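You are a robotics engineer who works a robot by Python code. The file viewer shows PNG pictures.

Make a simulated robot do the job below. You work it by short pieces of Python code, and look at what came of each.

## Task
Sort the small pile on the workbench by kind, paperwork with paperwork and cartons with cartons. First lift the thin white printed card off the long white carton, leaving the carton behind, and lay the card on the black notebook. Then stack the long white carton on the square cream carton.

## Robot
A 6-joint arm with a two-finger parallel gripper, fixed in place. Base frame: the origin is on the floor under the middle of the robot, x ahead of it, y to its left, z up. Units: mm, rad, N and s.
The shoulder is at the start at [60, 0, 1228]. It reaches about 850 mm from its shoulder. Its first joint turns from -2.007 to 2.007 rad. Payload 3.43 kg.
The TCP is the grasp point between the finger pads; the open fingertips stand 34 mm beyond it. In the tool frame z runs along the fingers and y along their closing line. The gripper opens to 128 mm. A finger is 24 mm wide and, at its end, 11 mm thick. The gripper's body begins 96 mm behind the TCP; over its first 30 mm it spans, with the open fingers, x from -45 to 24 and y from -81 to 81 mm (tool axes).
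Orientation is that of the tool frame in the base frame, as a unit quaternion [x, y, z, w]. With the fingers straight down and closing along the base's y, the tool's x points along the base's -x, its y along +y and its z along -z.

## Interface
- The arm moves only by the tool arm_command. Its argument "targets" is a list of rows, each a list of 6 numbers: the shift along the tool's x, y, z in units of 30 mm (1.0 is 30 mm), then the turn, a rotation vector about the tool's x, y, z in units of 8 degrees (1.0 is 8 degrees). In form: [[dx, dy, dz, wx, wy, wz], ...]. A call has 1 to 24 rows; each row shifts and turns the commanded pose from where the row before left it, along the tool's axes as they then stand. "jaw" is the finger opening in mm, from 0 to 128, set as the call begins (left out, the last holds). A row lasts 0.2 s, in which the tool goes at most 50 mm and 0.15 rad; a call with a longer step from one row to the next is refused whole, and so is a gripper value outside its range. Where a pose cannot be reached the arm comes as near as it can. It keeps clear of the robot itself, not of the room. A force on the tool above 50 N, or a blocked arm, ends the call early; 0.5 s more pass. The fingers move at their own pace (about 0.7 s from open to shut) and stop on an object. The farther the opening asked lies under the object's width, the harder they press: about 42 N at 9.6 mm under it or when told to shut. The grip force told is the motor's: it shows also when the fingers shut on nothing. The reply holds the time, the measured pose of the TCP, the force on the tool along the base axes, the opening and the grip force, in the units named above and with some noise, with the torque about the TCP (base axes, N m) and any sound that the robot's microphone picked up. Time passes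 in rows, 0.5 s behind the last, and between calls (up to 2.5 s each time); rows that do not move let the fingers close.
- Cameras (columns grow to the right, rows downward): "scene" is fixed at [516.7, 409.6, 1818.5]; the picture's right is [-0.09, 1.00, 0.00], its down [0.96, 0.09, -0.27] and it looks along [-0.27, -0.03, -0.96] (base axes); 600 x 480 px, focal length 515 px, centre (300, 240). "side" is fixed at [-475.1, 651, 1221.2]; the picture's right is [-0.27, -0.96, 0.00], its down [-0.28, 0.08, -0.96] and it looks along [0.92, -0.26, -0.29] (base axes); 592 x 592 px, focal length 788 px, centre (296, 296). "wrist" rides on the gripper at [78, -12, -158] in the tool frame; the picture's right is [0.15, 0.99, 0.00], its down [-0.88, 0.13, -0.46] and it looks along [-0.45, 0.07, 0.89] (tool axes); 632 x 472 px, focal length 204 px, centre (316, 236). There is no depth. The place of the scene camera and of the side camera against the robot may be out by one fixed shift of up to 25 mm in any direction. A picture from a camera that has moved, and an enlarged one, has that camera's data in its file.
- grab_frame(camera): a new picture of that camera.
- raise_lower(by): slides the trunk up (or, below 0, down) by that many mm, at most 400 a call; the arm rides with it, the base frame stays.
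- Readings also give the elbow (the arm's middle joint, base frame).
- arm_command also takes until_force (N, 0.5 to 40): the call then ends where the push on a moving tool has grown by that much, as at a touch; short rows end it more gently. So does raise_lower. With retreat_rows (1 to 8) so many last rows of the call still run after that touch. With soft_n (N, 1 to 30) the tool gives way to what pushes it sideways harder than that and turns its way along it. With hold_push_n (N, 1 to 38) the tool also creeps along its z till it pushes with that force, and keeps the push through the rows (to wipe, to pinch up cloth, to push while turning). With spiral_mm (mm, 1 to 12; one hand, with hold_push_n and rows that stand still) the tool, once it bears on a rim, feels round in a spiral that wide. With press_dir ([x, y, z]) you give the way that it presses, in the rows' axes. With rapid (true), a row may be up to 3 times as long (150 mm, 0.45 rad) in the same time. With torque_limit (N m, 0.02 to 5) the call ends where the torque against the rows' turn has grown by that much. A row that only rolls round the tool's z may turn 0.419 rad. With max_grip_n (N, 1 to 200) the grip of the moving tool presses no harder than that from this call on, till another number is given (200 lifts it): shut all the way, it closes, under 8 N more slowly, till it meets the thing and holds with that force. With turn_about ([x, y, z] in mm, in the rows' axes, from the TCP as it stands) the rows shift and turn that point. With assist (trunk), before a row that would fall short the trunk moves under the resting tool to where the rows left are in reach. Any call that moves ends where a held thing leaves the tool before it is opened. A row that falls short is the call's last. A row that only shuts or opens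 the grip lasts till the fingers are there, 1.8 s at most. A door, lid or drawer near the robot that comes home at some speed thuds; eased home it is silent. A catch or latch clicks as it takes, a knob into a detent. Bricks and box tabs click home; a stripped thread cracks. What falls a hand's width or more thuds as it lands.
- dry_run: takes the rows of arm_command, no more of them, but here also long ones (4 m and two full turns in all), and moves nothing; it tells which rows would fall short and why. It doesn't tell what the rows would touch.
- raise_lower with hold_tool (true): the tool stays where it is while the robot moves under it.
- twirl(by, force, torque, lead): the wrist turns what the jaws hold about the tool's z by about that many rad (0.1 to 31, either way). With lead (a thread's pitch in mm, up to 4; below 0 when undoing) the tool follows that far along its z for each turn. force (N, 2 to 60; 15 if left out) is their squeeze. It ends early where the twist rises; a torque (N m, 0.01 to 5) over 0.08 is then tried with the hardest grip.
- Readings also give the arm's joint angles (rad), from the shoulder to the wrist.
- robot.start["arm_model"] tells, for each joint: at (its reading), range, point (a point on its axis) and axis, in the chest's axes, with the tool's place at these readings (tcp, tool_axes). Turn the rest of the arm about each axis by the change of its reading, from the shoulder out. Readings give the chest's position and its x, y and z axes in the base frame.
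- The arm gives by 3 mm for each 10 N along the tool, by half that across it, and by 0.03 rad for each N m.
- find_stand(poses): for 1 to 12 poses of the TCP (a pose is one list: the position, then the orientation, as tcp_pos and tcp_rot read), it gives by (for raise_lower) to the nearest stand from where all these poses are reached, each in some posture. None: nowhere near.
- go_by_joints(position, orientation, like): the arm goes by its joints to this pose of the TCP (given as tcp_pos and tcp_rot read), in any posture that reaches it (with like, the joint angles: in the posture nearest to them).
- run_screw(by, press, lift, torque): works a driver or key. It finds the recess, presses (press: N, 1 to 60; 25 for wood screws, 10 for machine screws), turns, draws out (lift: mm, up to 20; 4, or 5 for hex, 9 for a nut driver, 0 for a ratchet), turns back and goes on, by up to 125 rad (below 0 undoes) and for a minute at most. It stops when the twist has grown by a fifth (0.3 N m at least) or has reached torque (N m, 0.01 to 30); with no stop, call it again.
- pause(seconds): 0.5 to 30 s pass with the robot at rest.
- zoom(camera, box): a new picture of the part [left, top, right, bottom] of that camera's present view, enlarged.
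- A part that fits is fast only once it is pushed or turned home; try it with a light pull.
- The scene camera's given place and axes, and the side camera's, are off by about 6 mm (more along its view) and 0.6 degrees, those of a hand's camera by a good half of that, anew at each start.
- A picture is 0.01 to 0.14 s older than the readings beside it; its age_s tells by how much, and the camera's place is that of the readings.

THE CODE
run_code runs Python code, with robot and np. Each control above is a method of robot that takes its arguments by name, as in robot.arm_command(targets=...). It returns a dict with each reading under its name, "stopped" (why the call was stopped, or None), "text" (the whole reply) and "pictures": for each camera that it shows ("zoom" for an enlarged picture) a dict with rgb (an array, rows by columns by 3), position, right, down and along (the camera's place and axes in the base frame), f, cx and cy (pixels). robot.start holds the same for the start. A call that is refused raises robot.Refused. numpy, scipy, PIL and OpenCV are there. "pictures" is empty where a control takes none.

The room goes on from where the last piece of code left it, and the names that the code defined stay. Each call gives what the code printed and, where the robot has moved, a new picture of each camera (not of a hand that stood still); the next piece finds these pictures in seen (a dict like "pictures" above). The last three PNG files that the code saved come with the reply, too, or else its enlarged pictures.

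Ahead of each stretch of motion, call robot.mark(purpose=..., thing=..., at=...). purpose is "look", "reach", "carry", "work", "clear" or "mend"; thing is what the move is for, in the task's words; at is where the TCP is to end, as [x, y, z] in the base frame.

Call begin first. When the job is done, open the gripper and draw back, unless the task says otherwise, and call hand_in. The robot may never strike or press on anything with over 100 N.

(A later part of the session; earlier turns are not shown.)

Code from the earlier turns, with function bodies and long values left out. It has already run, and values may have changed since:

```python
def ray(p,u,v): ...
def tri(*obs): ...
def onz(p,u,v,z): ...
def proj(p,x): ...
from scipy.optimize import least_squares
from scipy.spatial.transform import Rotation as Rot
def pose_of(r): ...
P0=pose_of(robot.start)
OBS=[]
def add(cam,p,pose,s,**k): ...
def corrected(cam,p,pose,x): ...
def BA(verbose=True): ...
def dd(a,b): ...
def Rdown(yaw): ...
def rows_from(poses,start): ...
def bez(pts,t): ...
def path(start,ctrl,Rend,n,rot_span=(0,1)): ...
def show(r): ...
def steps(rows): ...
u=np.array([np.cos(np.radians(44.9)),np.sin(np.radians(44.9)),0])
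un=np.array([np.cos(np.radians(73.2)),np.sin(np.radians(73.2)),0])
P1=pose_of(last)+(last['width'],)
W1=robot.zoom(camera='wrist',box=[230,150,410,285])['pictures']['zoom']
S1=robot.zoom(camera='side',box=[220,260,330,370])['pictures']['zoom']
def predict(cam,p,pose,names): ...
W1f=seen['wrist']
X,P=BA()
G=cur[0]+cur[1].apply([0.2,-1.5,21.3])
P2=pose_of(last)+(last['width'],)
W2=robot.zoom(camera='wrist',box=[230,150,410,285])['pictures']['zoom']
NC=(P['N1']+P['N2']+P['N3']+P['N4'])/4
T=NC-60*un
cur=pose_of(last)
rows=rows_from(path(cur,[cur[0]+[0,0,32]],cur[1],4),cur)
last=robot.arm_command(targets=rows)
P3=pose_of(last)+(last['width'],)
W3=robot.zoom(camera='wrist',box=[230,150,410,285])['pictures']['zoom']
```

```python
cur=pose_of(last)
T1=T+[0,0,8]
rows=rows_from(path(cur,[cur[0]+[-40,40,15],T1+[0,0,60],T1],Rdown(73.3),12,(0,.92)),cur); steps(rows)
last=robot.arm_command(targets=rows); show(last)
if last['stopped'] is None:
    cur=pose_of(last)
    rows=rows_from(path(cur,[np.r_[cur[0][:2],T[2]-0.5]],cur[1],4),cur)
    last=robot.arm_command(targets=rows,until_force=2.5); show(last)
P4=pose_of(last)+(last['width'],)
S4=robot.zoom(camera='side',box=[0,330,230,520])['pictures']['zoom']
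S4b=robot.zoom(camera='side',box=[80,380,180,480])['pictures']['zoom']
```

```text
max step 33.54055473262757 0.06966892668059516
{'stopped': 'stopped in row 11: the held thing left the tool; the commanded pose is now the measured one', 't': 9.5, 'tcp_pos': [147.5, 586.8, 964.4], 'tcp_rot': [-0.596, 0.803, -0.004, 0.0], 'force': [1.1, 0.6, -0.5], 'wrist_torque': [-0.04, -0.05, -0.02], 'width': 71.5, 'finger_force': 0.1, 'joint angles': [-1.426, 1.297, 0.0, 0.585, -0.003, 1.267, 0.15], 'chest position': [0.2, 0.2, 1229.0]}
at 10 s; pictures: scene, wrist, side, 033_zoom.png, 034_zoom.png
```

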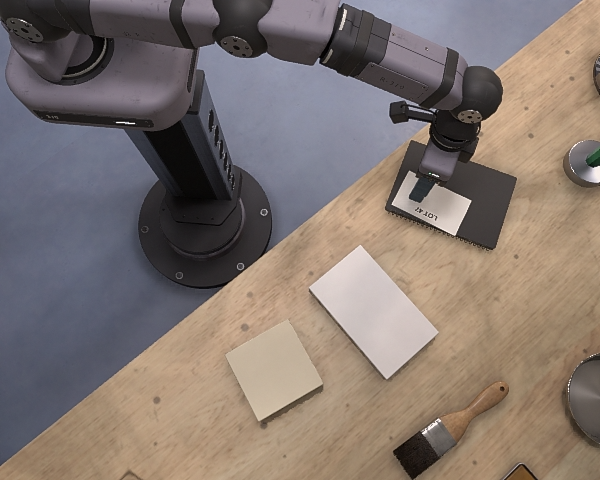

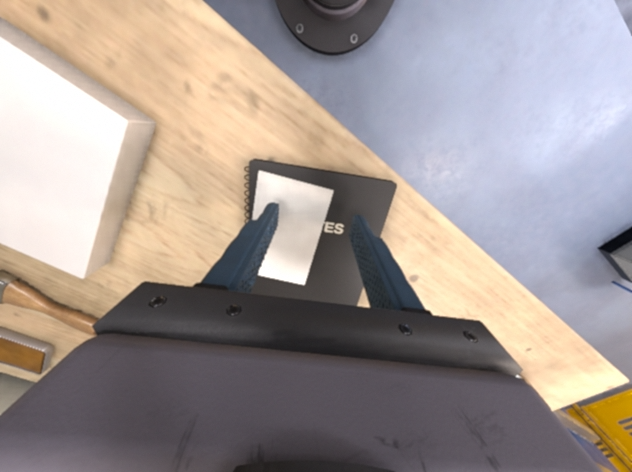

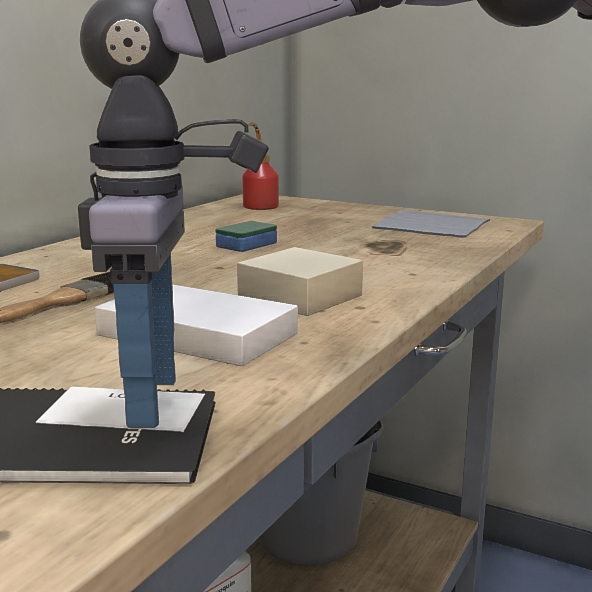

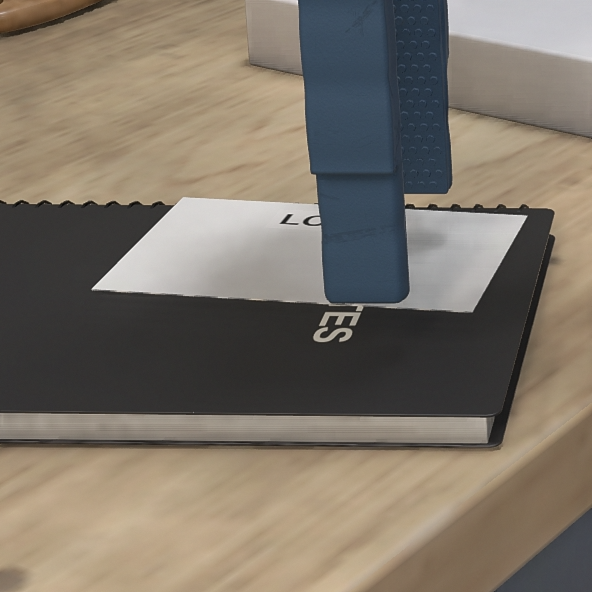

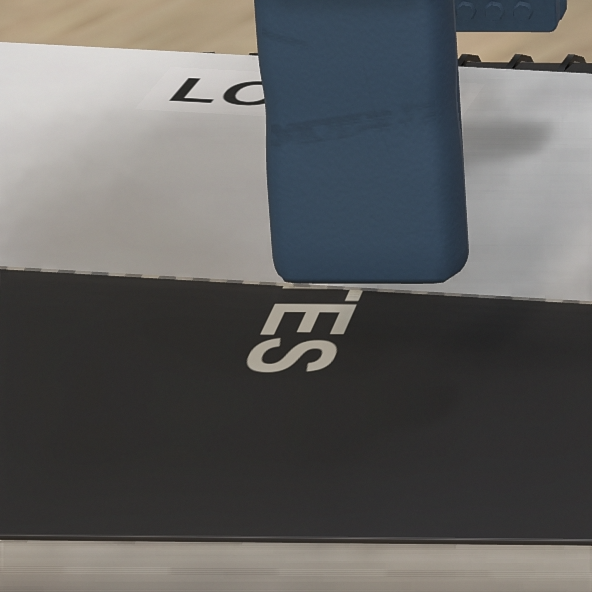

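```python
print(last['text'])
E4=robot.zoom(camera='scene',box=[375,155,490,255])['pictures']['zoom']
W4=robot.zoom(camera='wrist',box=[215,145,425,302])['pictures']['zoom']
S4c=robot.zoom(camera='side',box=[25,355,125,455])['pictures']['zoom']
q=corrected('side',S4,P4,X)
vn=np.array([-un[1],un[0],0])
for uv in [(92,289),(184,197),(527,215),(472,311)]:
    x=onz(q,*uv,913.2); print(x,(x-P['N2'])@un,(x-P['N2'])@vn, proj(corrected('scene',E4,P4,X),x),proj(corrected('wrist',W4,P4,X),x))
```

```text
t: 9.5
tcp_pos: [147.5, 586.8, 964.4]
tcp_rot: [-0.596, 0.803, -0.004, 0.0]
force: [1.1, 0.6, -0.5]
wrist_torque: [-0.04, -0.05, -0.02]
width: 71.5
finger_force: 0.1
joint angles: [-1.426, 1.297, 0.0, 0.585, -0.003, 1.267, 0.15]
elbow: [105.7, 294.2, 1274.2]
joints allow a turn about the tool's z of: [2.793, -3.142]
trunk travel left (down, up): [-908.0, 82.0]
chest position: [0.2, 0.2, 1229.0]
chest axes: [[1.0, 0.0, 0.0001], [0.0, 1.0, -0.0001], [-0.0001, 0.0001, 1.0]]
stopped in row 11: the held thing left the tool; the commanded pose is now the measured one
[179.  680.5 913.2] 144.15055972636546 68.54969132456154 [486.9 227.8] [265.9 415.8]
[248.6 650.3 913.2] 135.3290813662833 -6.853780959177235 [406.4 396. ] [ 87.6 377.5]
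[198.9 534.3 913.2] 9.913752280907481 7.22106700081487 [101.6 246.5] [126.2  71.1]
[129.3 564.3 913.2] 18.537780506546227 82.59774870006798 [185.8  83.8] [351.2 131.7]
at 10 s; pictures: 036_zoom.png, 037_zoom.png, 038_zoom.png
```

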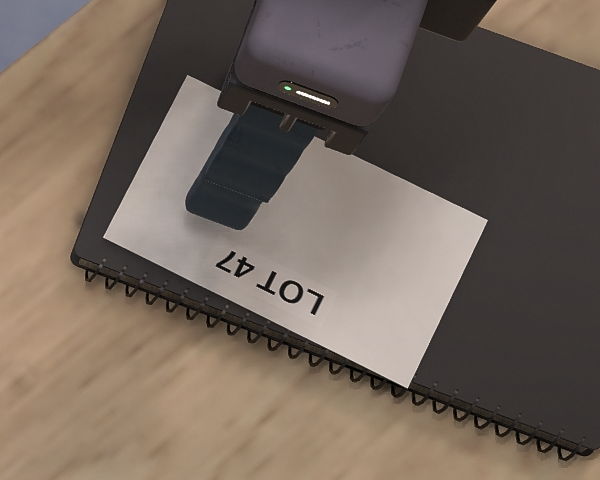

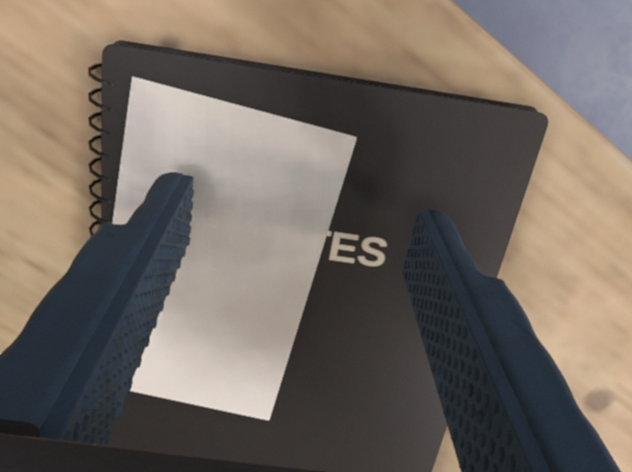

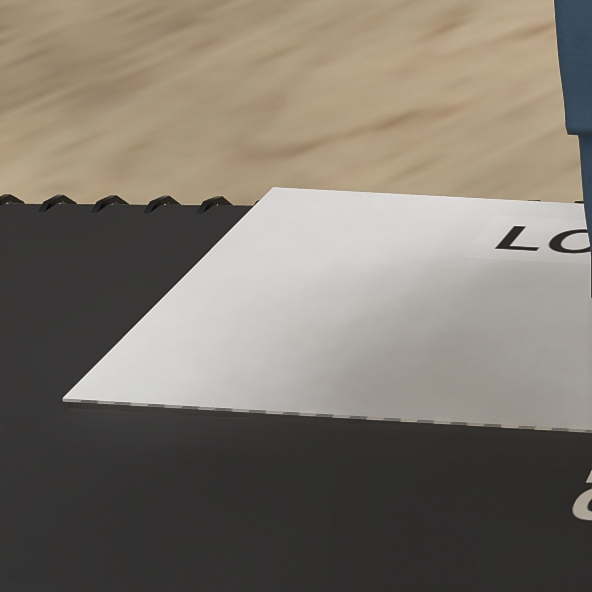

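```python
cur=pose_of(last)
M0=P['N2']+40*un+44*vn; M0[2]=950.5
M1=M0+10*un+30*vn; M1[2]=946.5
robot.mark(purpose='mend',thing='thin white printed card',at=[float(a) for a in M1])
rows=rows_from(path(cur,[M0+[0,0,12],M0],Rdown(73.3),4),cur); steps(rows)
last=robot.arm_command(targets=rows,jaw=24,max_grip_n=200); show(last)
if last['stopped'] is None:
    last=robot.arm_command(targets=[[0,0,0.7/30,0,0,0]]*10,until_force=2); show(last)
S5=robot.zoom(camera='side',box=[100,350,200,450])['pictures']['zoom']
```

```text
max step 12.06391315325119 0.002945310981438017
{'stopped': None, 't': 10.6, 'tcp_pos': [172.5, 574.1, 952.0], 'tcp_rot': [-0.596, 0.803, 0.003, 0.001], 'force': [0.5, 0.1, 0.3], 'wrist_torque': [-0.01, -0.02, 0.0], 'width': 23.6, 'finger_force': 0.0, 'joint angles': [-1.377, 1.234, 0.0, 0.752, 0.0, 1.15, 0.101], 'chest position': [0.3, -0.0, 1229.0]}
{'stopped': "stopped in row 8: the force on the tool changed by as much as was asked; the commanded pose now lies on the row's line, as far along as the tool got", 't': 12.8, 'tcp_pos': [172.5, 573.5, 946.9], 'tcp_rot': [-0.596, 0.803, 0.002, 0.001], 'force': [-0.9, 0.2, 0.9], 'wrist_torque': [0.0, 0.0, 0.0], 'width': 23.6, 'finger_force': 0.0, 'joint angles': [-1.377, 1.246, 0.0, 0.745, 0.0, 1.148, 0.101], 'chest position': [0.3, -0.0, 1229.0]}
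at 13 s; pictures: scene, wrist, side, 041_zoom.png
```

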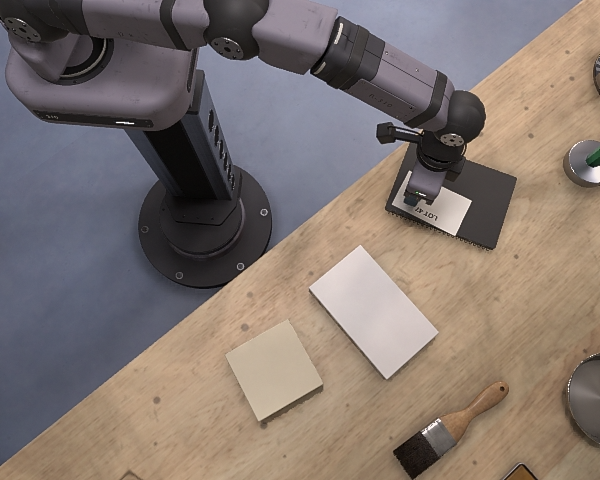

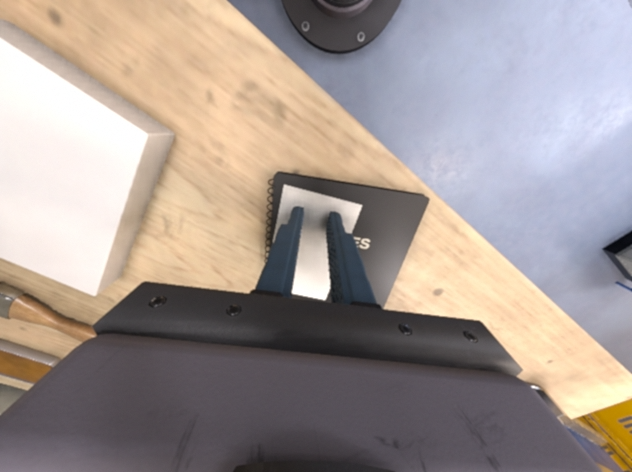

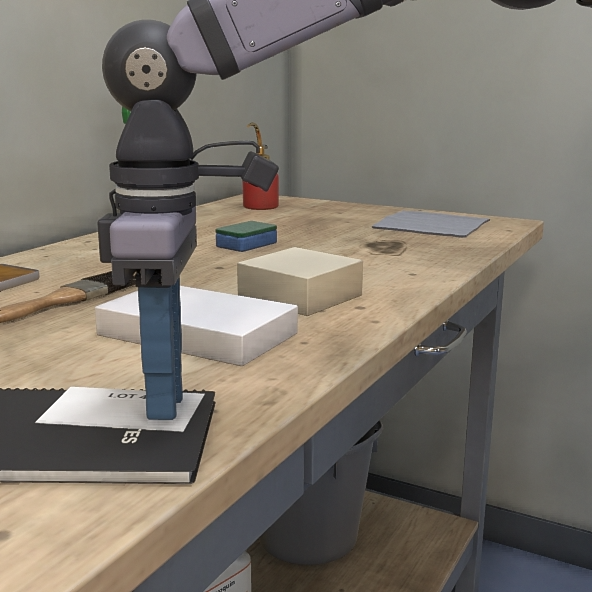

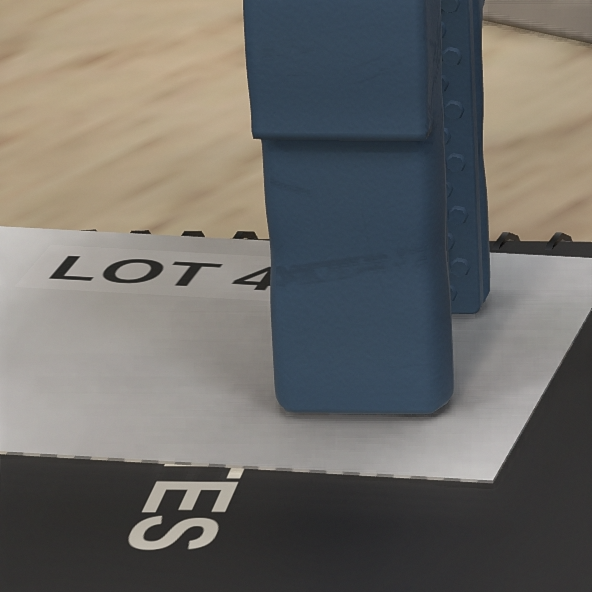

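```python
s=np.diff((1-np.cos(np.pi*np.arange(9)/8))/2)
rows=[[float(-12*a/30),float(30*a/30),0,0,0,0] for a in s]
last=robot.arm_command(targets=rows,hold_push_n=2); show(last)
P6=pose_of(last)+(last['width'],)
S6=robot.zoom(camera='side',box=[0,330,230,520])['pictures']['zoom']
E6=robot.zoom(camera='scene',box=[370,125,530,265])['pictures']['zoom']
E6b=robot.zoom(camera='scene',box=[290,230,450,390])['pictures']['zoom']
```

```text
{'stopped': None, 't': 14.6, 'tcp_pos': [146.6, 593.2, 948.7], 'tcp_rot': [-0.596, 0.803, 0.001, 0.001], 'force': [1.2, -1.6, 2.2], 'wrist_torque': [-0.06, 0.0, -0.04], 'width': 23.6, 'finger_force': 0.1, 'joint angles': [-1.426, 1.386, 0.0, 0.468, -0.002, 1.288, 0.148], 'chest position': [0.3, -0.3, 1229.1]}
at 15 s; pictures: scene, wrist, side, 044_zoom.png, 045_zoom.png, 046_zoom.png
```

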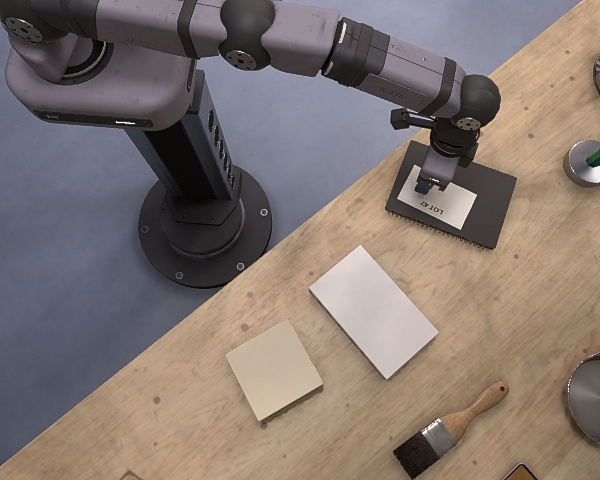

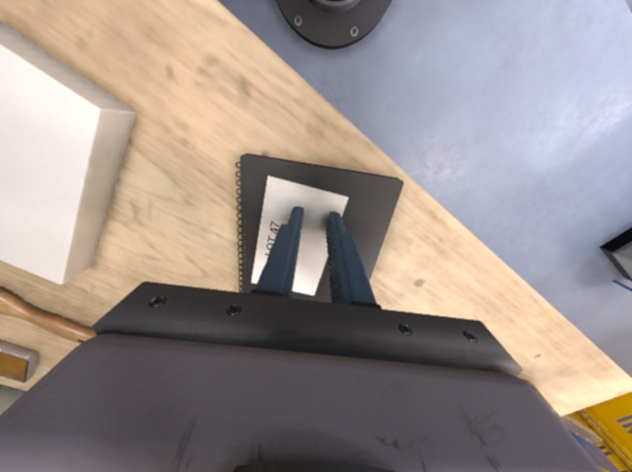

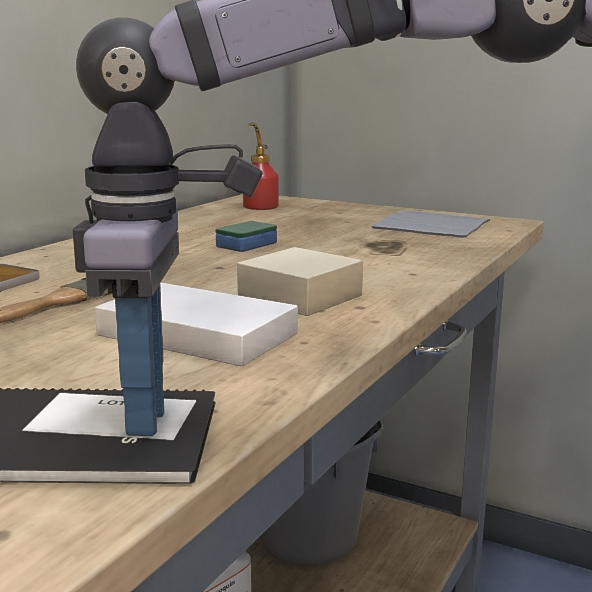

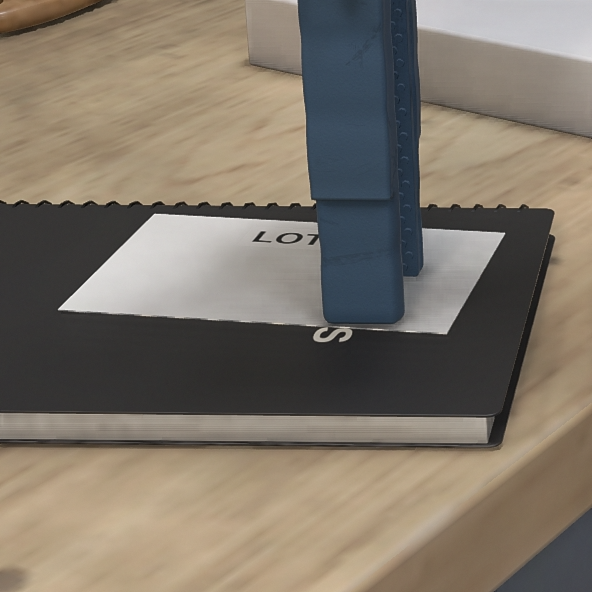

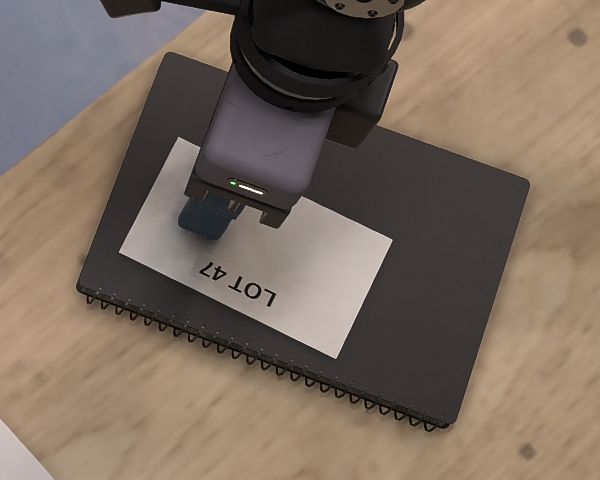

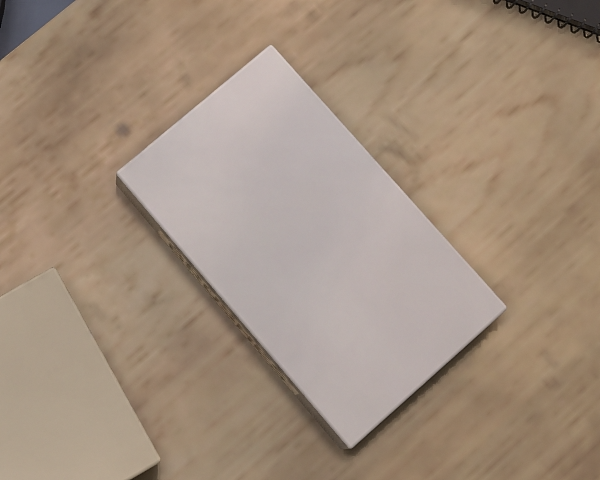

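```python
CC=(P['C1']+P['C2']+P['C3']+P['C4'])/4; KC=(P['K1']+P['K2']+P['K3']+P['K4'])/4
def Rlean(yaw,lean): return Rdown(yaw)*Rot.from_euler('y',-lean,degrees=True)
RG=Rlean(44.8,8); print(RG.apply([0,0,1])*100)
GC=CC-2.7*u; GC[2]=941.5
HC=GC.copy(); HC[2]=985
cur=pose_of(last)
up=cur[0]+[0,0,20]
r1=rows_from(path(cur,[up],cur[1],3),cur)
r2=rows_from(path((up,cur[1]),[up+[0,0,75],HC+[0,0,65],HC],RG,12,(0,.9)),(up,cur[1])); steps(r2)
d=robot.dry_run(targets=r1+r2+rows_from([(GC,RG)],(HC,RG)))['text']; print(d)
print([np.round(p[0]).tolist() for p in path((up,cur[1]),[up+[0,0,75],HC+[0,0,65],HC],RG,12,(0,.9))])
if d.startswith('every row'):
    robot.mark(purpose='clear',thing='thin white printed card',at=[float(a) for a in up])
    last=robot.arm_command(targets=r1); show(last)
    cur=pose_of(last)
    robot.mark(purpose='reach',thing='long white carton',at=[float(a) for a in GC])
    last=robot.arm_command(targets=rows_from(path(cur,[cur[0]+[0,0,75],HC+[0,0,65],HC],RG,12,(0,.9)),cur),jaw=128); show(last)
    P7=pose_of(last)+(last['width'],)
    W7=robot.zoom(camera='wrist',box=[190,100,450,295])['pictures']['zoom']
    S7=robot.zoom(camera='side',box=[85,200,315,400])['pictures']['zoom']
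    predict('wrist',W7,P7,['C1','C2','C3','C4']);predict('side',S7,P7,['C1','C2','C3','C4'])
```

```text
[  9.9   9.8 -99. ]
max step 39.19664318445856 0.07380777589743903
every row is in reach
[[147.0, 593.0, 974.0], [152.0, 591.0, 988.0], [169.0, 585.0, 1004.0], [196.0, 576.0, 1016.0], [230.0, 564.0, 1025.0], [266.0, 551.0, 1029.0], [303.0, 538.0, 1029.0], [337.0, 525.0, 1025.0], [366.0, 515.0, 1016.0], [385.0, 509.0, 1003.0], [392.0, 506.0, 990.0], [392.0, 506.0, 985.0]]
{'stopped': None, 't': 15.7, 'tcp_pos': [145.3, 593.3, 967.9], 'tcp_rot': [-0.595, 0.804, 0.001, 0.002], 'force': [0.4, -0.2, -0.8], 'wrist_torque': [-0.02, 0.02, 0.0], 'width': 23.6, 'finger_force': 0.1, 'joint angles': [-1.428, 1.339, 0.0, 0.496, 0.0, 1.304, 0.152], 'chest position': [0.3, 0.1, 1229.0]}
{'stopped': None, 't': 18.5, 'tcp_pos': [394.1, 506.3, 982.7], 'tcp_rot': [-0.384, 0.921, 0.025, 0.061], 'force': [-1.0, -0.4, 0.9], 'wrist_torque': [0.04, 0.01, -0.04], 'width': 128.1, 'finger_force': 0.0, 'joint angles': [-1.0, 1.127, 0.0, 0.866, -0.033, 1.018, 0.225], 'chest position': [0.3, -0.0, 1229.0]}
wrist {'C1': (530.4, 20.3), 'C2': (163.0, -49.1), 'C3': (167.6, 408.0), 'C4': (381.5, 436.3)}
{'Fpp': (461.5, 280.3), 'Fpm': (445.3, 331.2), 'Fmp': (138.9, 234.1), 'Fmm': (139.3, 289.6)}
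side {'C1': (404.8, 388.0), 'C2': (547.6, 310.3), 'C3': (194.3, 251.1), 'C4': (25.6, 313.7)}
{'Fpp': (214.1, 326.5), 'Fpm': (168.2, 311.0), 'Fmp': (384.6, 251.5), 'Fmm': (342.2, 238.5)}
at 18 s; pictures: scene, wrist, side, 051_zoom.png, 052_zoom.png
```

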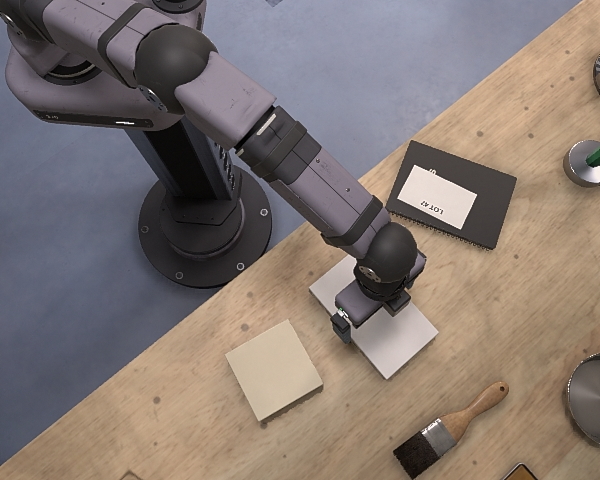

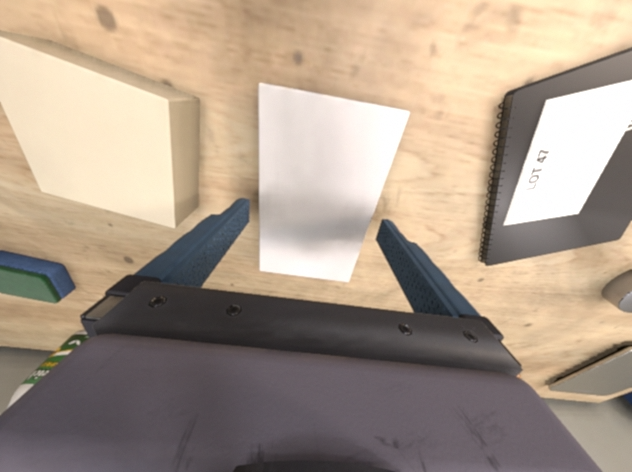

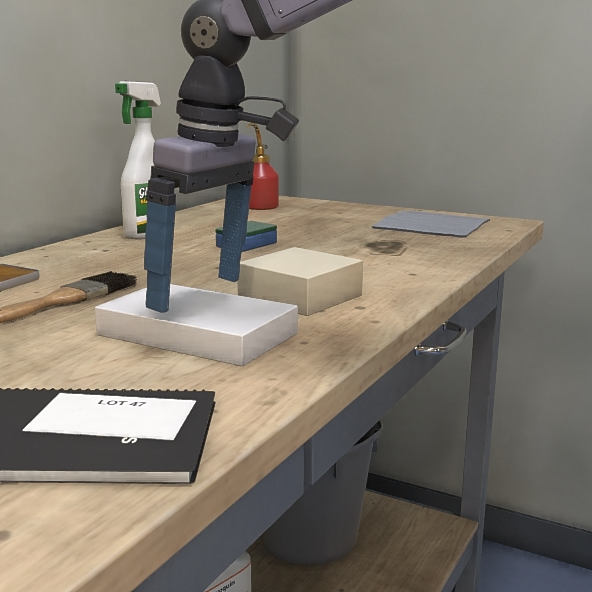

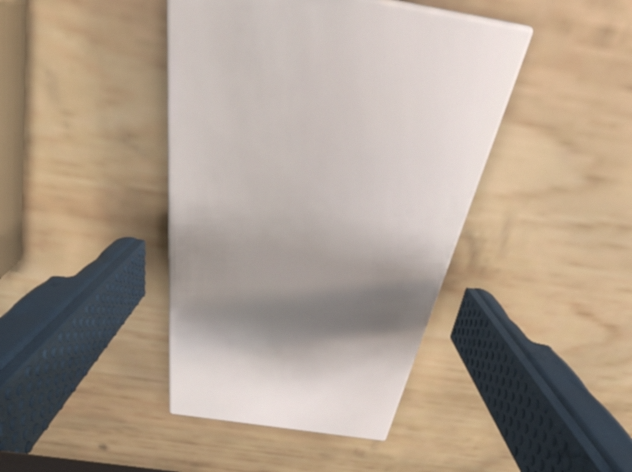

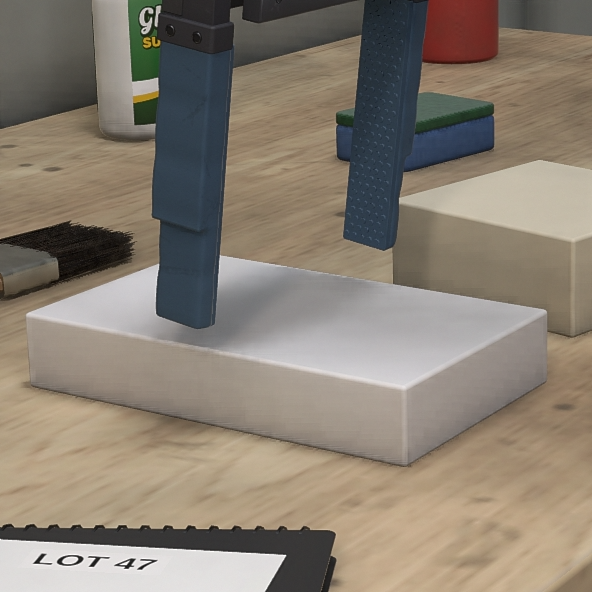

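```python
W0=robot.start['pictures']['wrist']
def camR(p): return Rot.from_matrix(np.c_[p['right'],p['down'],p['along']])
for p,pose in [(W0,P0),(W1,P1),(W2,P2),(W3,P3),(W7,P7),(seen['wrist'],P7)]:
    print(pose[1].inv().apply(p['position']-pose[0]),np.degrees((pose[1].inv()*camR(p)).as_rotvec()).round(2).tolist())
tc=P2[1].inv().apply(W2['position']-P2[0]); Rc=P2[1].inv()*camR(W2)
def pose_from_cam(p):
    R=camR(p)*Rc.inv(); return p['position']-R.apply(tc),R
P7c=pose_from_cam(W7)+(128.1,); print(P7c[0],P7c[1].as_quat().round(4).tolist())
predict('wrist',W7,P7c,['C1','C2','C3','C4'])
q=corrected('wrist',W7,P7c,X); qf=corrected('wrist',seen['wrist'],P7c,X)
cs=[onz(q,533,27,935.1),onz(qf,258.5,82.5,935.1),onz(q,170,413,935.1),onz(q,386,440,935.1)]
for c in cs: print(c,P7c[1].inv().apply(c-P7c[0]))
print(np.mean(cs,0),P7c[1].inv().apply(np.mean(cs,0)-P7c[0]),CC,P7c[1].inv().apply(CC-P7c[0]))
for n,uv in [('K1',(168,99)),('K4',(176,227)),('K3',(41,190))]: print(n,onz(qf,*uv,950),P[n])
```

```text
[  79.4  -10.4 -158.2] [-22.37, -19.36, 80.0]
[  78.7   -9.2 -158.5] [-22.26, -19.41, 79.98]
[  77.2  -11.4 -157.3] [-22.19, -19.28, 79.89]
[  77.6  -11.  -159.6] [-22.23, -19.2, 79.97]
[  77.    -7.8 -159. ] [-22.53, -19.3, 79.97]
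[  77.    -7.8 -159. ] [-22.53, -19.3, 79.97]
[391.5 509.6 984.8] [-0.3836, 0.921, 0.0277, 0.0618]
wrist {'C1': (530.4, 20.2), 'C2': (162.9, -49.2), 'C3': (167.6, 407.9), 'C4': (381.5, 436.2)}
{'Fpp': (472.7, 286.1), 'Fpm': (455.8, 337.1), 'Fmp': (148.8, 239.1), 'Fmm': (148.6, 294.7)}
[282.5 482.5 935.1] [101.9  58.1  36.5]
[366.1 398.5 935.1] [102.6 -60.4  36. ]
[507.1 538.8 935.1] [-94.5 -61.7  62.9]
[422.8 623.3 935.1] [-95.1  57.7  63.4]
[394.6 510.8 935.1] [ 3.7 -1.6 49.7] [394.3 507.9 935.1] [ 6.  -3.4 49.4]
K1 [423.3 368.8 950. ] [423.9 366.7 950. ]
K4 [519.6 435.1 950. ] [521.3 432.9 950. ]
K3 [586.8 336.7 950. ] [587.9 335.1 950. ]
at 18 s; pictures: none, as the robot has not moved
```

```python
FO=[(o[1],(o[2][2] if len(o[2])>2 else 128),o[3],o[4],o[5]) for o in OBS if o[0]=='wrist' and o[3][0]=='F']
FO+=[(W7,128.1,n,*uv) for n,uv in dict(Fpp=(467,288),Fpm=(450,336),Fmp=(145,240),Fmm=(145,295)).items()]
def toolcam(p,y):
    R=(Rot.from_rotvec(y[3:6])*Rot.from_rotvec(np.radians([-22.3,-19.3,79.97]))).as_matrix()
    q=dict(p); q.update(position=np.array([78,-12,-158.])+y[:3],right=R[:,0],down=R[:,1],along=R[:,2]); return q
def resf(y):
    r=list(y[:3]/2.5)+list(y[3:6]/.004)+[y[6]/.7]
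    for p,w,n,a,b in FO:
        r+=list((proj(toolcam(p,y),[(12 if n[2]=='p' else -12),(1 if n[1]=='p' else -1)*(w/2+1+y[6]),33.7])-[a,b])/1.5)
    return r
sf=least_squares(resf,np.zeros(7),x_scale=[2.5]*3+[.004]*3+[1]); Y=sf.x; print(Y[:3],np.degrees(Y[3:6]),Y[6],2*sf.cost)
def worldcam(p,pose):
    q=toolcam(p,Y); q['position']=pose[0]+pose[1].apply(q['position'])
    for a in('right','down','along'): q[a]=pose[1].apply(q[a])
    return q
q=worldcam(W7,P7); qf=worldcam(seen['wrist'],P7)
for z in (935.1,933):
    cs=[onz(q,533,27,z),onz(qf,258.5,82.5,z),onz(q,170,413,z),onz(q,386,440,z)]
    for c in cs: print(c,P7[1].inv().apply(c-P7[0]))
    print('centre',np.mean(cs,0),P7[1].inv().apply(np.mean(cs,0)-P7[0]))
for n,uv in [('K1',(168,99)),('K4',(176,227)),('K3',(41,190))]: print(n,onz(qf,*uv,950),P[n])
print('tool y in base',(P7[1].apply([0,1,0])).round(4).tolist(),P7[1].apply([0,0,1]).round(4).tolist())
```

```text
[0.7 0.9 1.9] [ 0.   0.  -0.1] 0.4876885549982215 17.70521033505919
[281.8 478.8 935.1] [104.   60.4  34.2]
[366.1 394.  935.1] [104.9 -59.1  34.1]
[506.3 534.3 935.1] [-91.7 -59.9  60.2]
[422.3 618.5 935.1] [-92.5  59.   60.2]
centre [394.1 506.4 935.1] [ 6.2  0.1 47.2]
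[281.3 479.3 933. ] [104.2  61.2  36.3]
[366.4 393.7 933. ] [105.2 -59.6  36.2]
[508.2 535.4 933. ] [-93.5 -60.5  62.6]
[423.3 620.6 933. ] [-94.3  59.8  62.6]
centre [394.8 507.3 933. ] [ 5.4  0.2 49.4]
K1 [423.8 364.2 950. ] [423.9 366.7 950. ]
K4 [519.6 431.  950. ] [521.3 432.9 950. ]
K3 [587.1 332.4 950. ] [587.9 335.1 950. ]
tool y in base [-0.7103, 0.7039, -0.0008] [0.0932, 0.0929, -0.9913]
at 18 s; pictures: none, as the robot has not moved
```

```python
cur=pose_of(last)
tgt=cur[0]+[0,0,-41]-1.5*u
rows=rows_from(path(cur,[tgt],cur[1],5),cur)
last=robot.arm_command(targets=rows,until_force=5); show(last)
if last['stopped'] is None:
    last=robot.arm_command(targets=[[0]*6]*2,jaw=105,max_grip_n=20); show(last)
P8=pose_of(last)+(last['width'],)
S8=robot.zoom(camera='side',box=[85,200,315,400])['pictures']['zoom']
```

```text
{'stopped': None, 't': 20.6, 'tcp_pos': [393.8, 507.5, 942.1], 'tcp_rot': [-0.384, 0.921, 0.026, 0.062], 'force': [1.0, -1.1, 0.0], 'wrist_torque': [0.01, 0.02, 0.0], 'width': 128.1, 'finger_force': 0.2, 'joint angles': [-1.0, 1.203, 0.0, 0.859, -0.035, 0.949, 0.229], 'chest position': [0.3, 0.1, 1229.0]}
{'stopped': None, 't': 22.0, 'tcp_pos': [393.9, 507.3, 942.1], 'tcp_rot': [-0.381, 0.922, 0.025, 0.062], 'force': [0.5, -0.5, 0.3], 'mean force': [-0.17, -0.11, 0.01], 'wrist_torque': [0.18, -0.02, 0.0], 'width': 117.7, 'finger_force': 19.4, 'joint angles': [-1.0, 1.203, 0.0, 0.857, -0.037, 0.951, 0.237], 'chest position': [0.3, 0.1, 1229.0]}
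at 22 s; pictures: scene, wrist, side, 056_zoom.png
```

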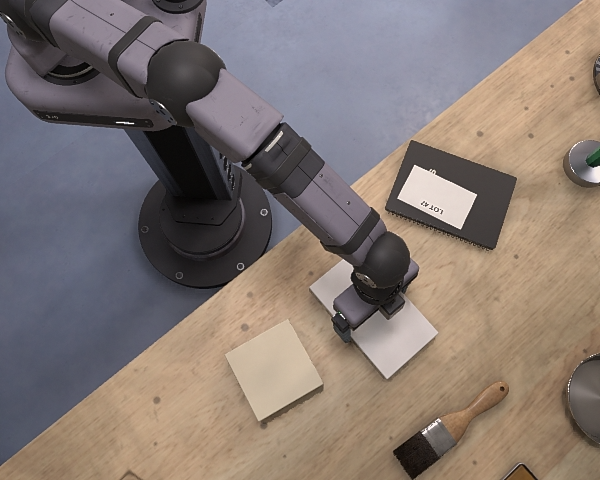

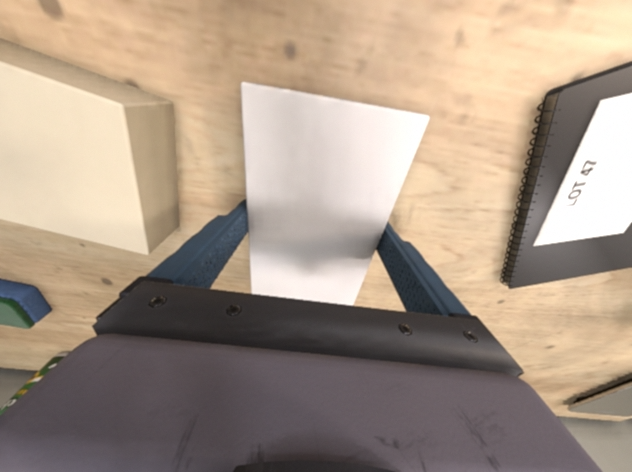

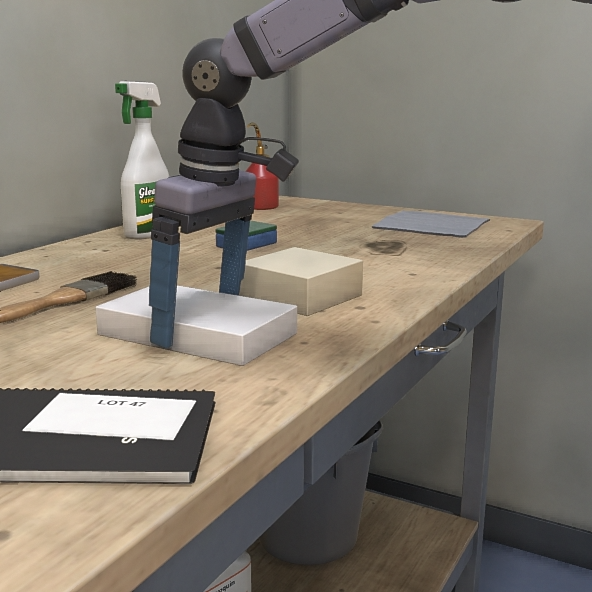

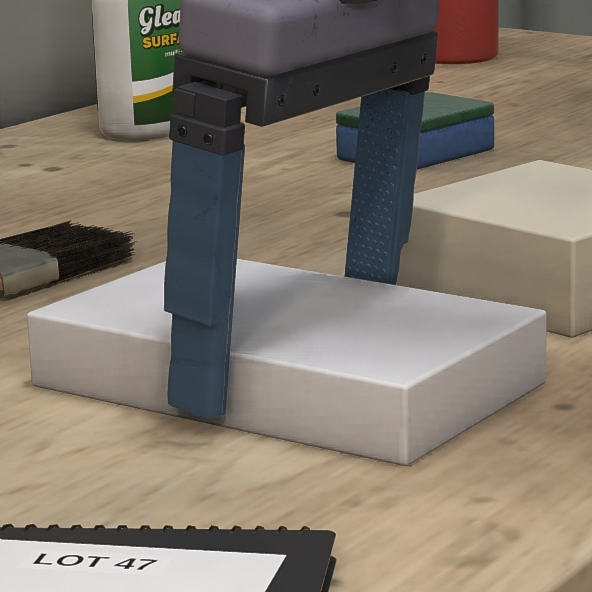

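```python
dR=Rot.from_euler('z',34.2-44.8,degrees=True)
off=P8[0]-np.array([394.7,507.4,901.4])
TK=KC+dR.apply(off); RK=dR*P8[1]; print(TK)
robot.mark(purpose='carry',thing='long white carton',at=[float(a) for a in TK])
cur=pose_of(last)
dirK=(KC-CC)*[1,1,0]; dirK/=np.linalg.norm(dirK)
L1=cur[0]+[0,0,68]+10*dirK
last=robot.arm_command(targets=rows_from(path(cur,[cur[0]+[0,0,50],L1],cur[1],6),cur)); show(last)
S9=robot.zoom(camera='side',box=[85,180,375,380])['pictures']['zoom']
```

```text
[505.  350.9 990.7]
{'stopped': None, 't': 23.6, 'tcp_pos': [399.9, 498.6, 1010.7], 'tcp_rot': [-0.381, 0.922, 0.025, 0.062], 'force': [1.1, -0.8, -3.1], 'wrist_torque': [0.02, 0.01, 0.0], 'width': 117.8, 'finger_force': 19.4, 'joint angles': [-0.986, 1.061, 0.0, 0.902, -0.031, 1.049, 0.216], 'chest position': [0.5, 0.4, 1229.0]}
at 24 s; pictures: scene, wrist, side, 059_zoom.png
```

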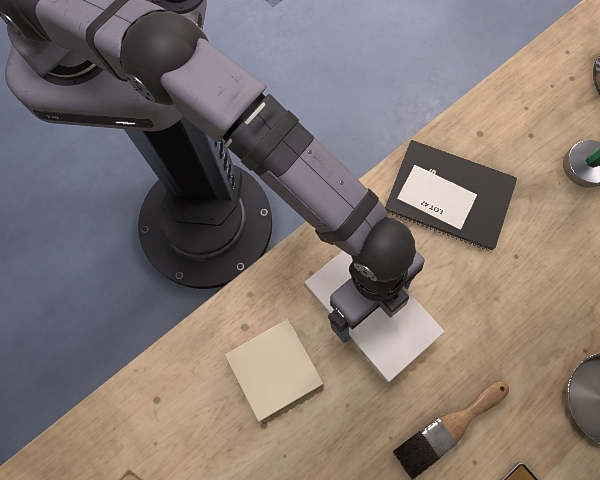

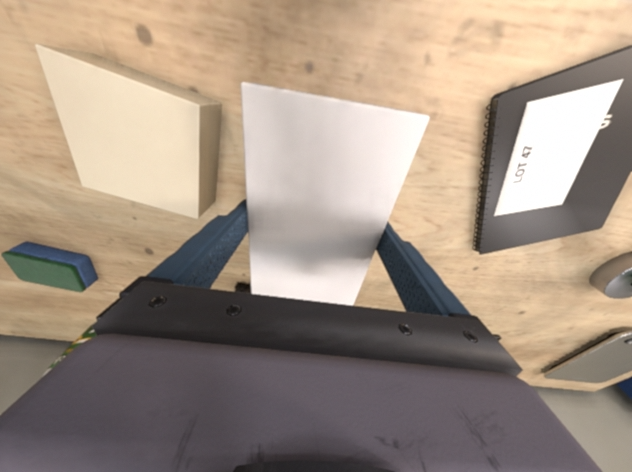

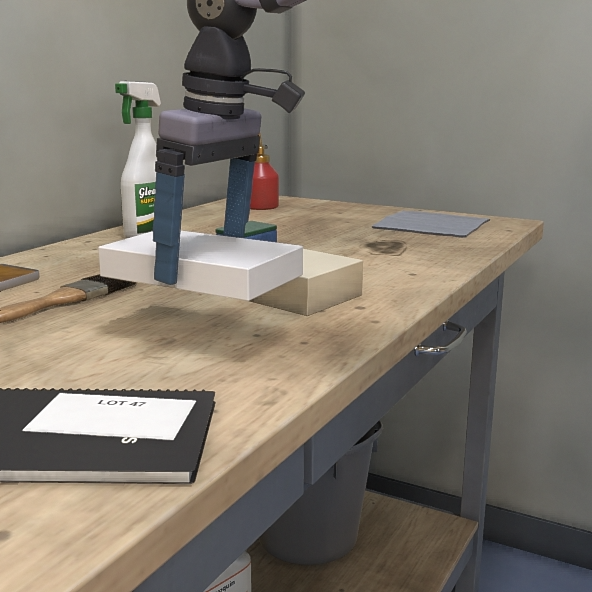

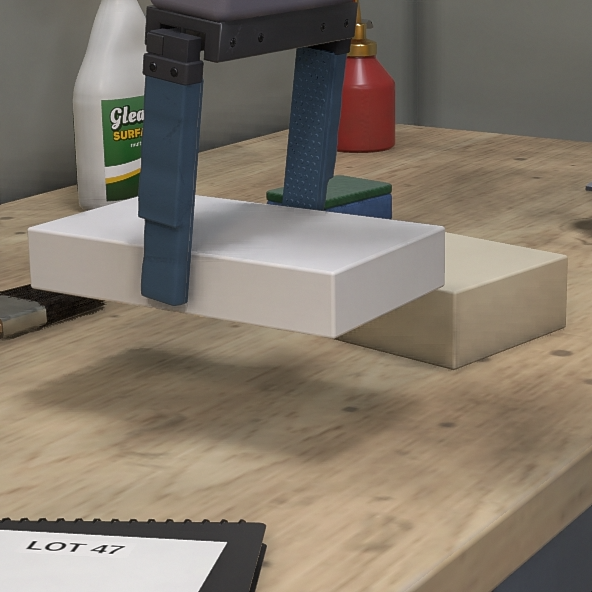

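```python
cur=pose_of(last)
T2=TK+[0,0,5]
rows=rows_from(path(cur,[cur[0]+70*dirK+[0,0,8],T2+[0,0,30],T2],RK,11,(0,.9)),cur); steps(rows)
last=robot.arm_command(targets=rows); show(last)
if last['stopped'] is None:
    cur=pose_of(last)
    dz=cur[1].inv().apply([0,0,-1.0])/30
    last=robot.arm_command(targets=[[float(a) for a in dz]+[0,0,0]]*11,until_force=3.5); show(last)
S10=robot.zoom(camera='side',box=[190,170,410,340])['pictures']['zoom']
E10=robot.zoom(camera='scene',box=[195,290,365,460])['pictures']['zoom']
```

```text
max step 27.01012636678173 0.029254380582786767
{'stopped': None, 't': 26.5, 'tcp_pos': [503.6, 350.9, 993.9], 'tcp_rot': [-0.296, 0.953, 0.021, 0.065], 'force': [-0.1, 0.0, -2.8], 'wrist_torque': [0.02, 0.0, 0.02], 'width': 117.8, 'finger_force': 19.0, 'joint angles': [-0.672, 0.927, 0.0, 1.22, -0.01, 0.86, 0.079], 'chest position': [0.5, 0.3, 1229.0]}
{'stopped': "stopped in row 6: the force on the tool changed by as much as was asked; the commanded pose now lies on the row's line, as far along as the tool got", 't': 28.1, 'tcp_pos': [505.1, 351.2, 992.8], 'tcp_rot': [-0.296, 0.953, 0.021, 0.065], 'force': [-1.5, -0.2, -1.3], 'wrist_torque': [-0.02, -0.01, 0.01], 'width': 117.8, 'finger_force': 19.4, 'joint angles': [-0.672, 0.932, 0.0, 1.218, -0.01, 0.859, 0.077], 'chest position': [0.4, 0.2, 1229.0]}
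at 28 s; pictures: scene, wrist, side, 063_zoom.png, 064_zoom.png
```

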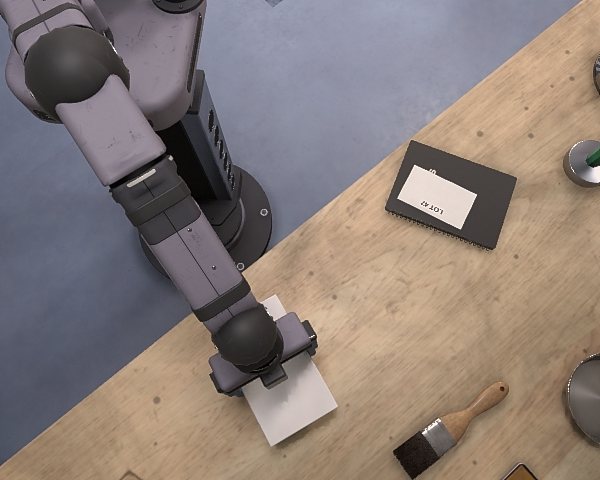

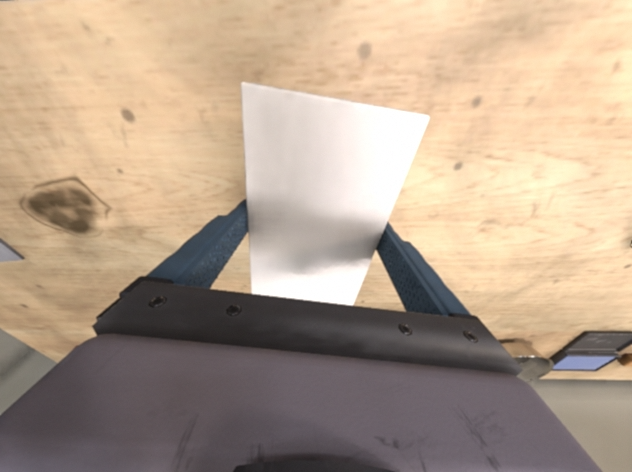

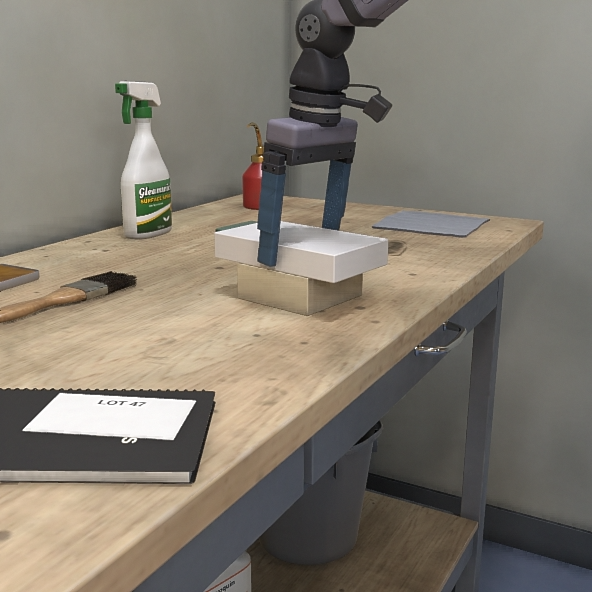

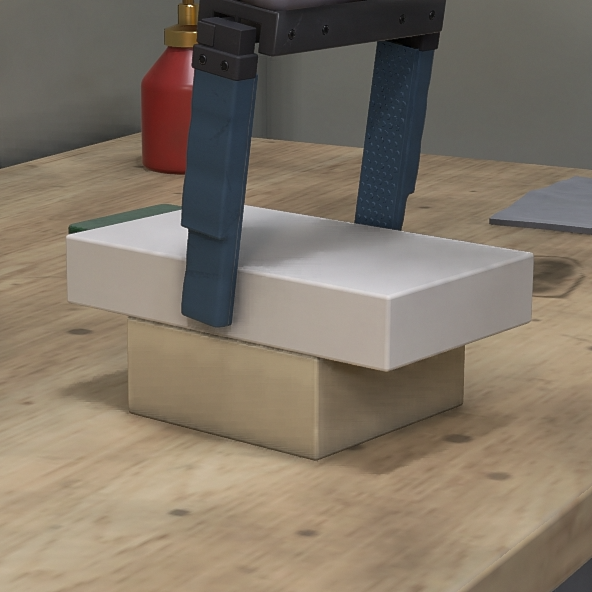

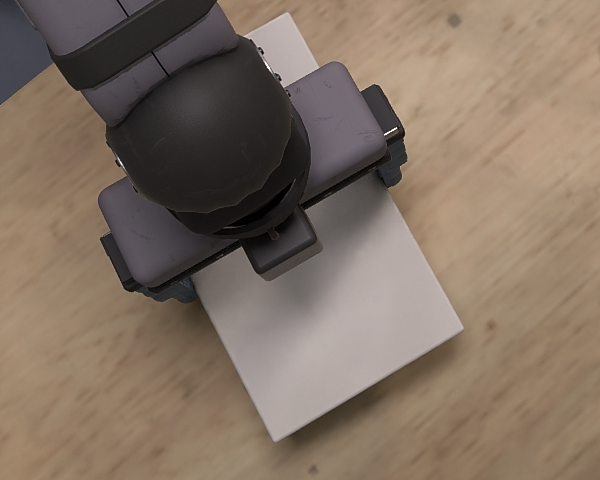

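```python
cur=pose_of(last)
uk=np.array([np.cos(np.radians(34.2)),np.sin(np.radians(34.2)),0])
E=cur[0]+[0,0,140]-60*uk
robot.mark(purpose='clear',thing='long white carton',at=[float(a) for a in E])
rows=[[0]*6]*2+rows_from(path(cur,[cur[0]+[0,0,90],E],cur[1],8),cur); steps(rows)
last=robot.arm_command(targets=rows,jaw=128); show(last)
S11=robot.zoom(camera='side',box=[190,170,410,340])['pictures']['zoom']
E11=robot.zoom(camera='scene',box=[200,120,540,460])['pictures']['zoom']
q=corrected('side',S11,P0,X)
```

```text
max step 30.132398561045733 1.1210126175528408e-16
{'stopped': None, 't': 30.8, 'tcp_pos': [454.1, 317.9, 1132.2], 'tcp_rot': [-0.296, 0.953, 0.021, 0.065], 'force': [-0.6, 0.6, 0.5], 'wrist_torque': [-0.01, -0.02, -0.02], 'width': 127.9, 'finger_force': 0.2, 'joint angles': [-0.682, 0.529, 0.0, 1.445, -0.01, 1.035, 0.086], 'chest position': [0.3, 0.1, 1229.0]}
at 31 s; pictures: scene, wrist, side, 067_zoom.png, 068_zoom.png
```

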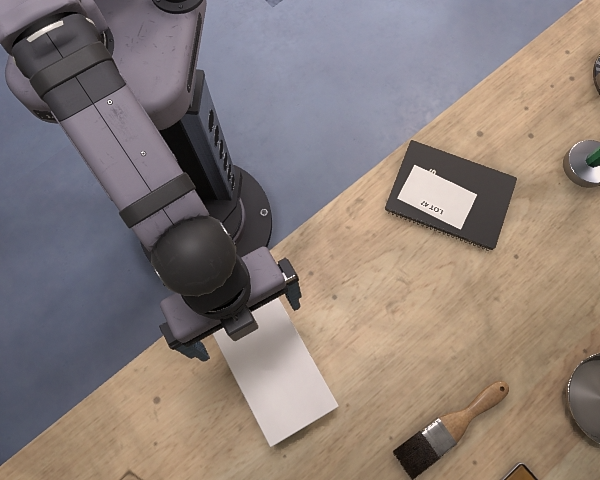

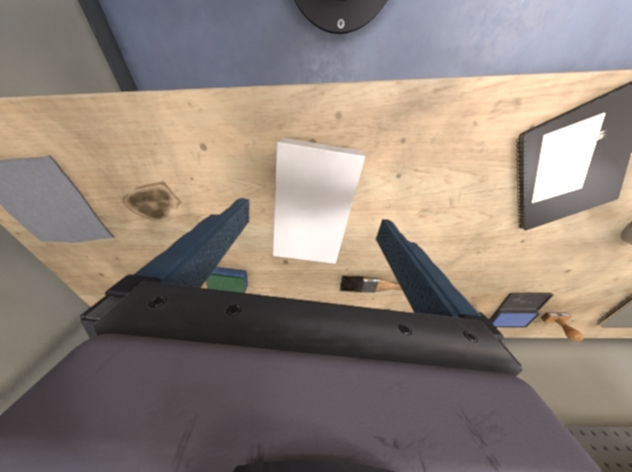

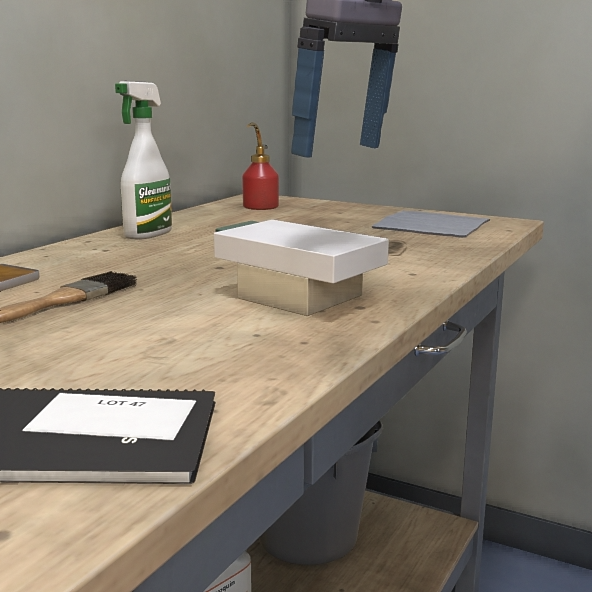

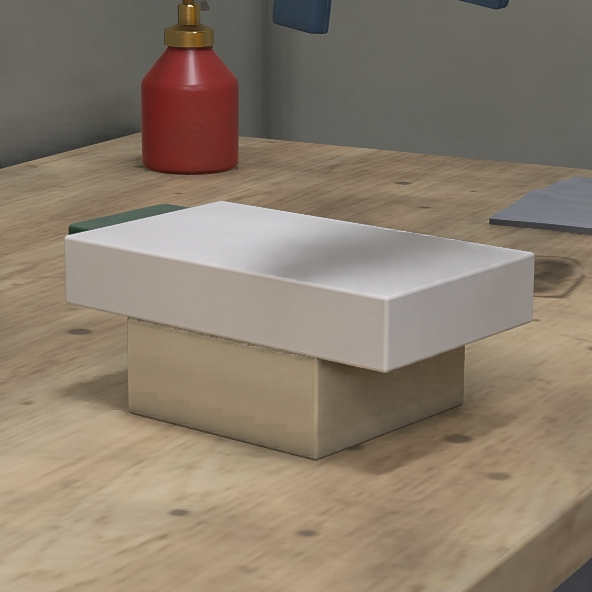

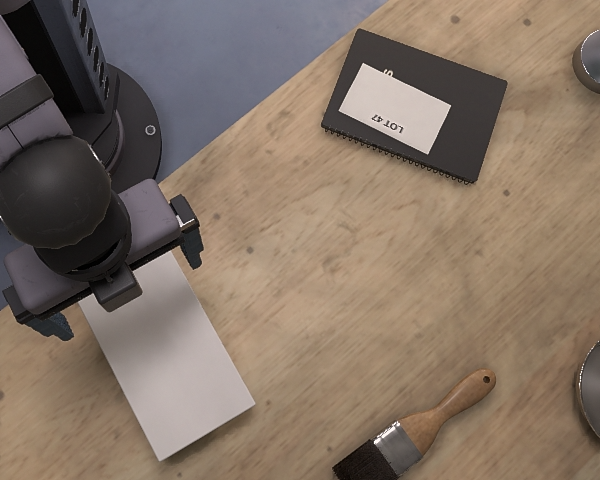

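Request:
hand_in()

```text
Handed in.
```

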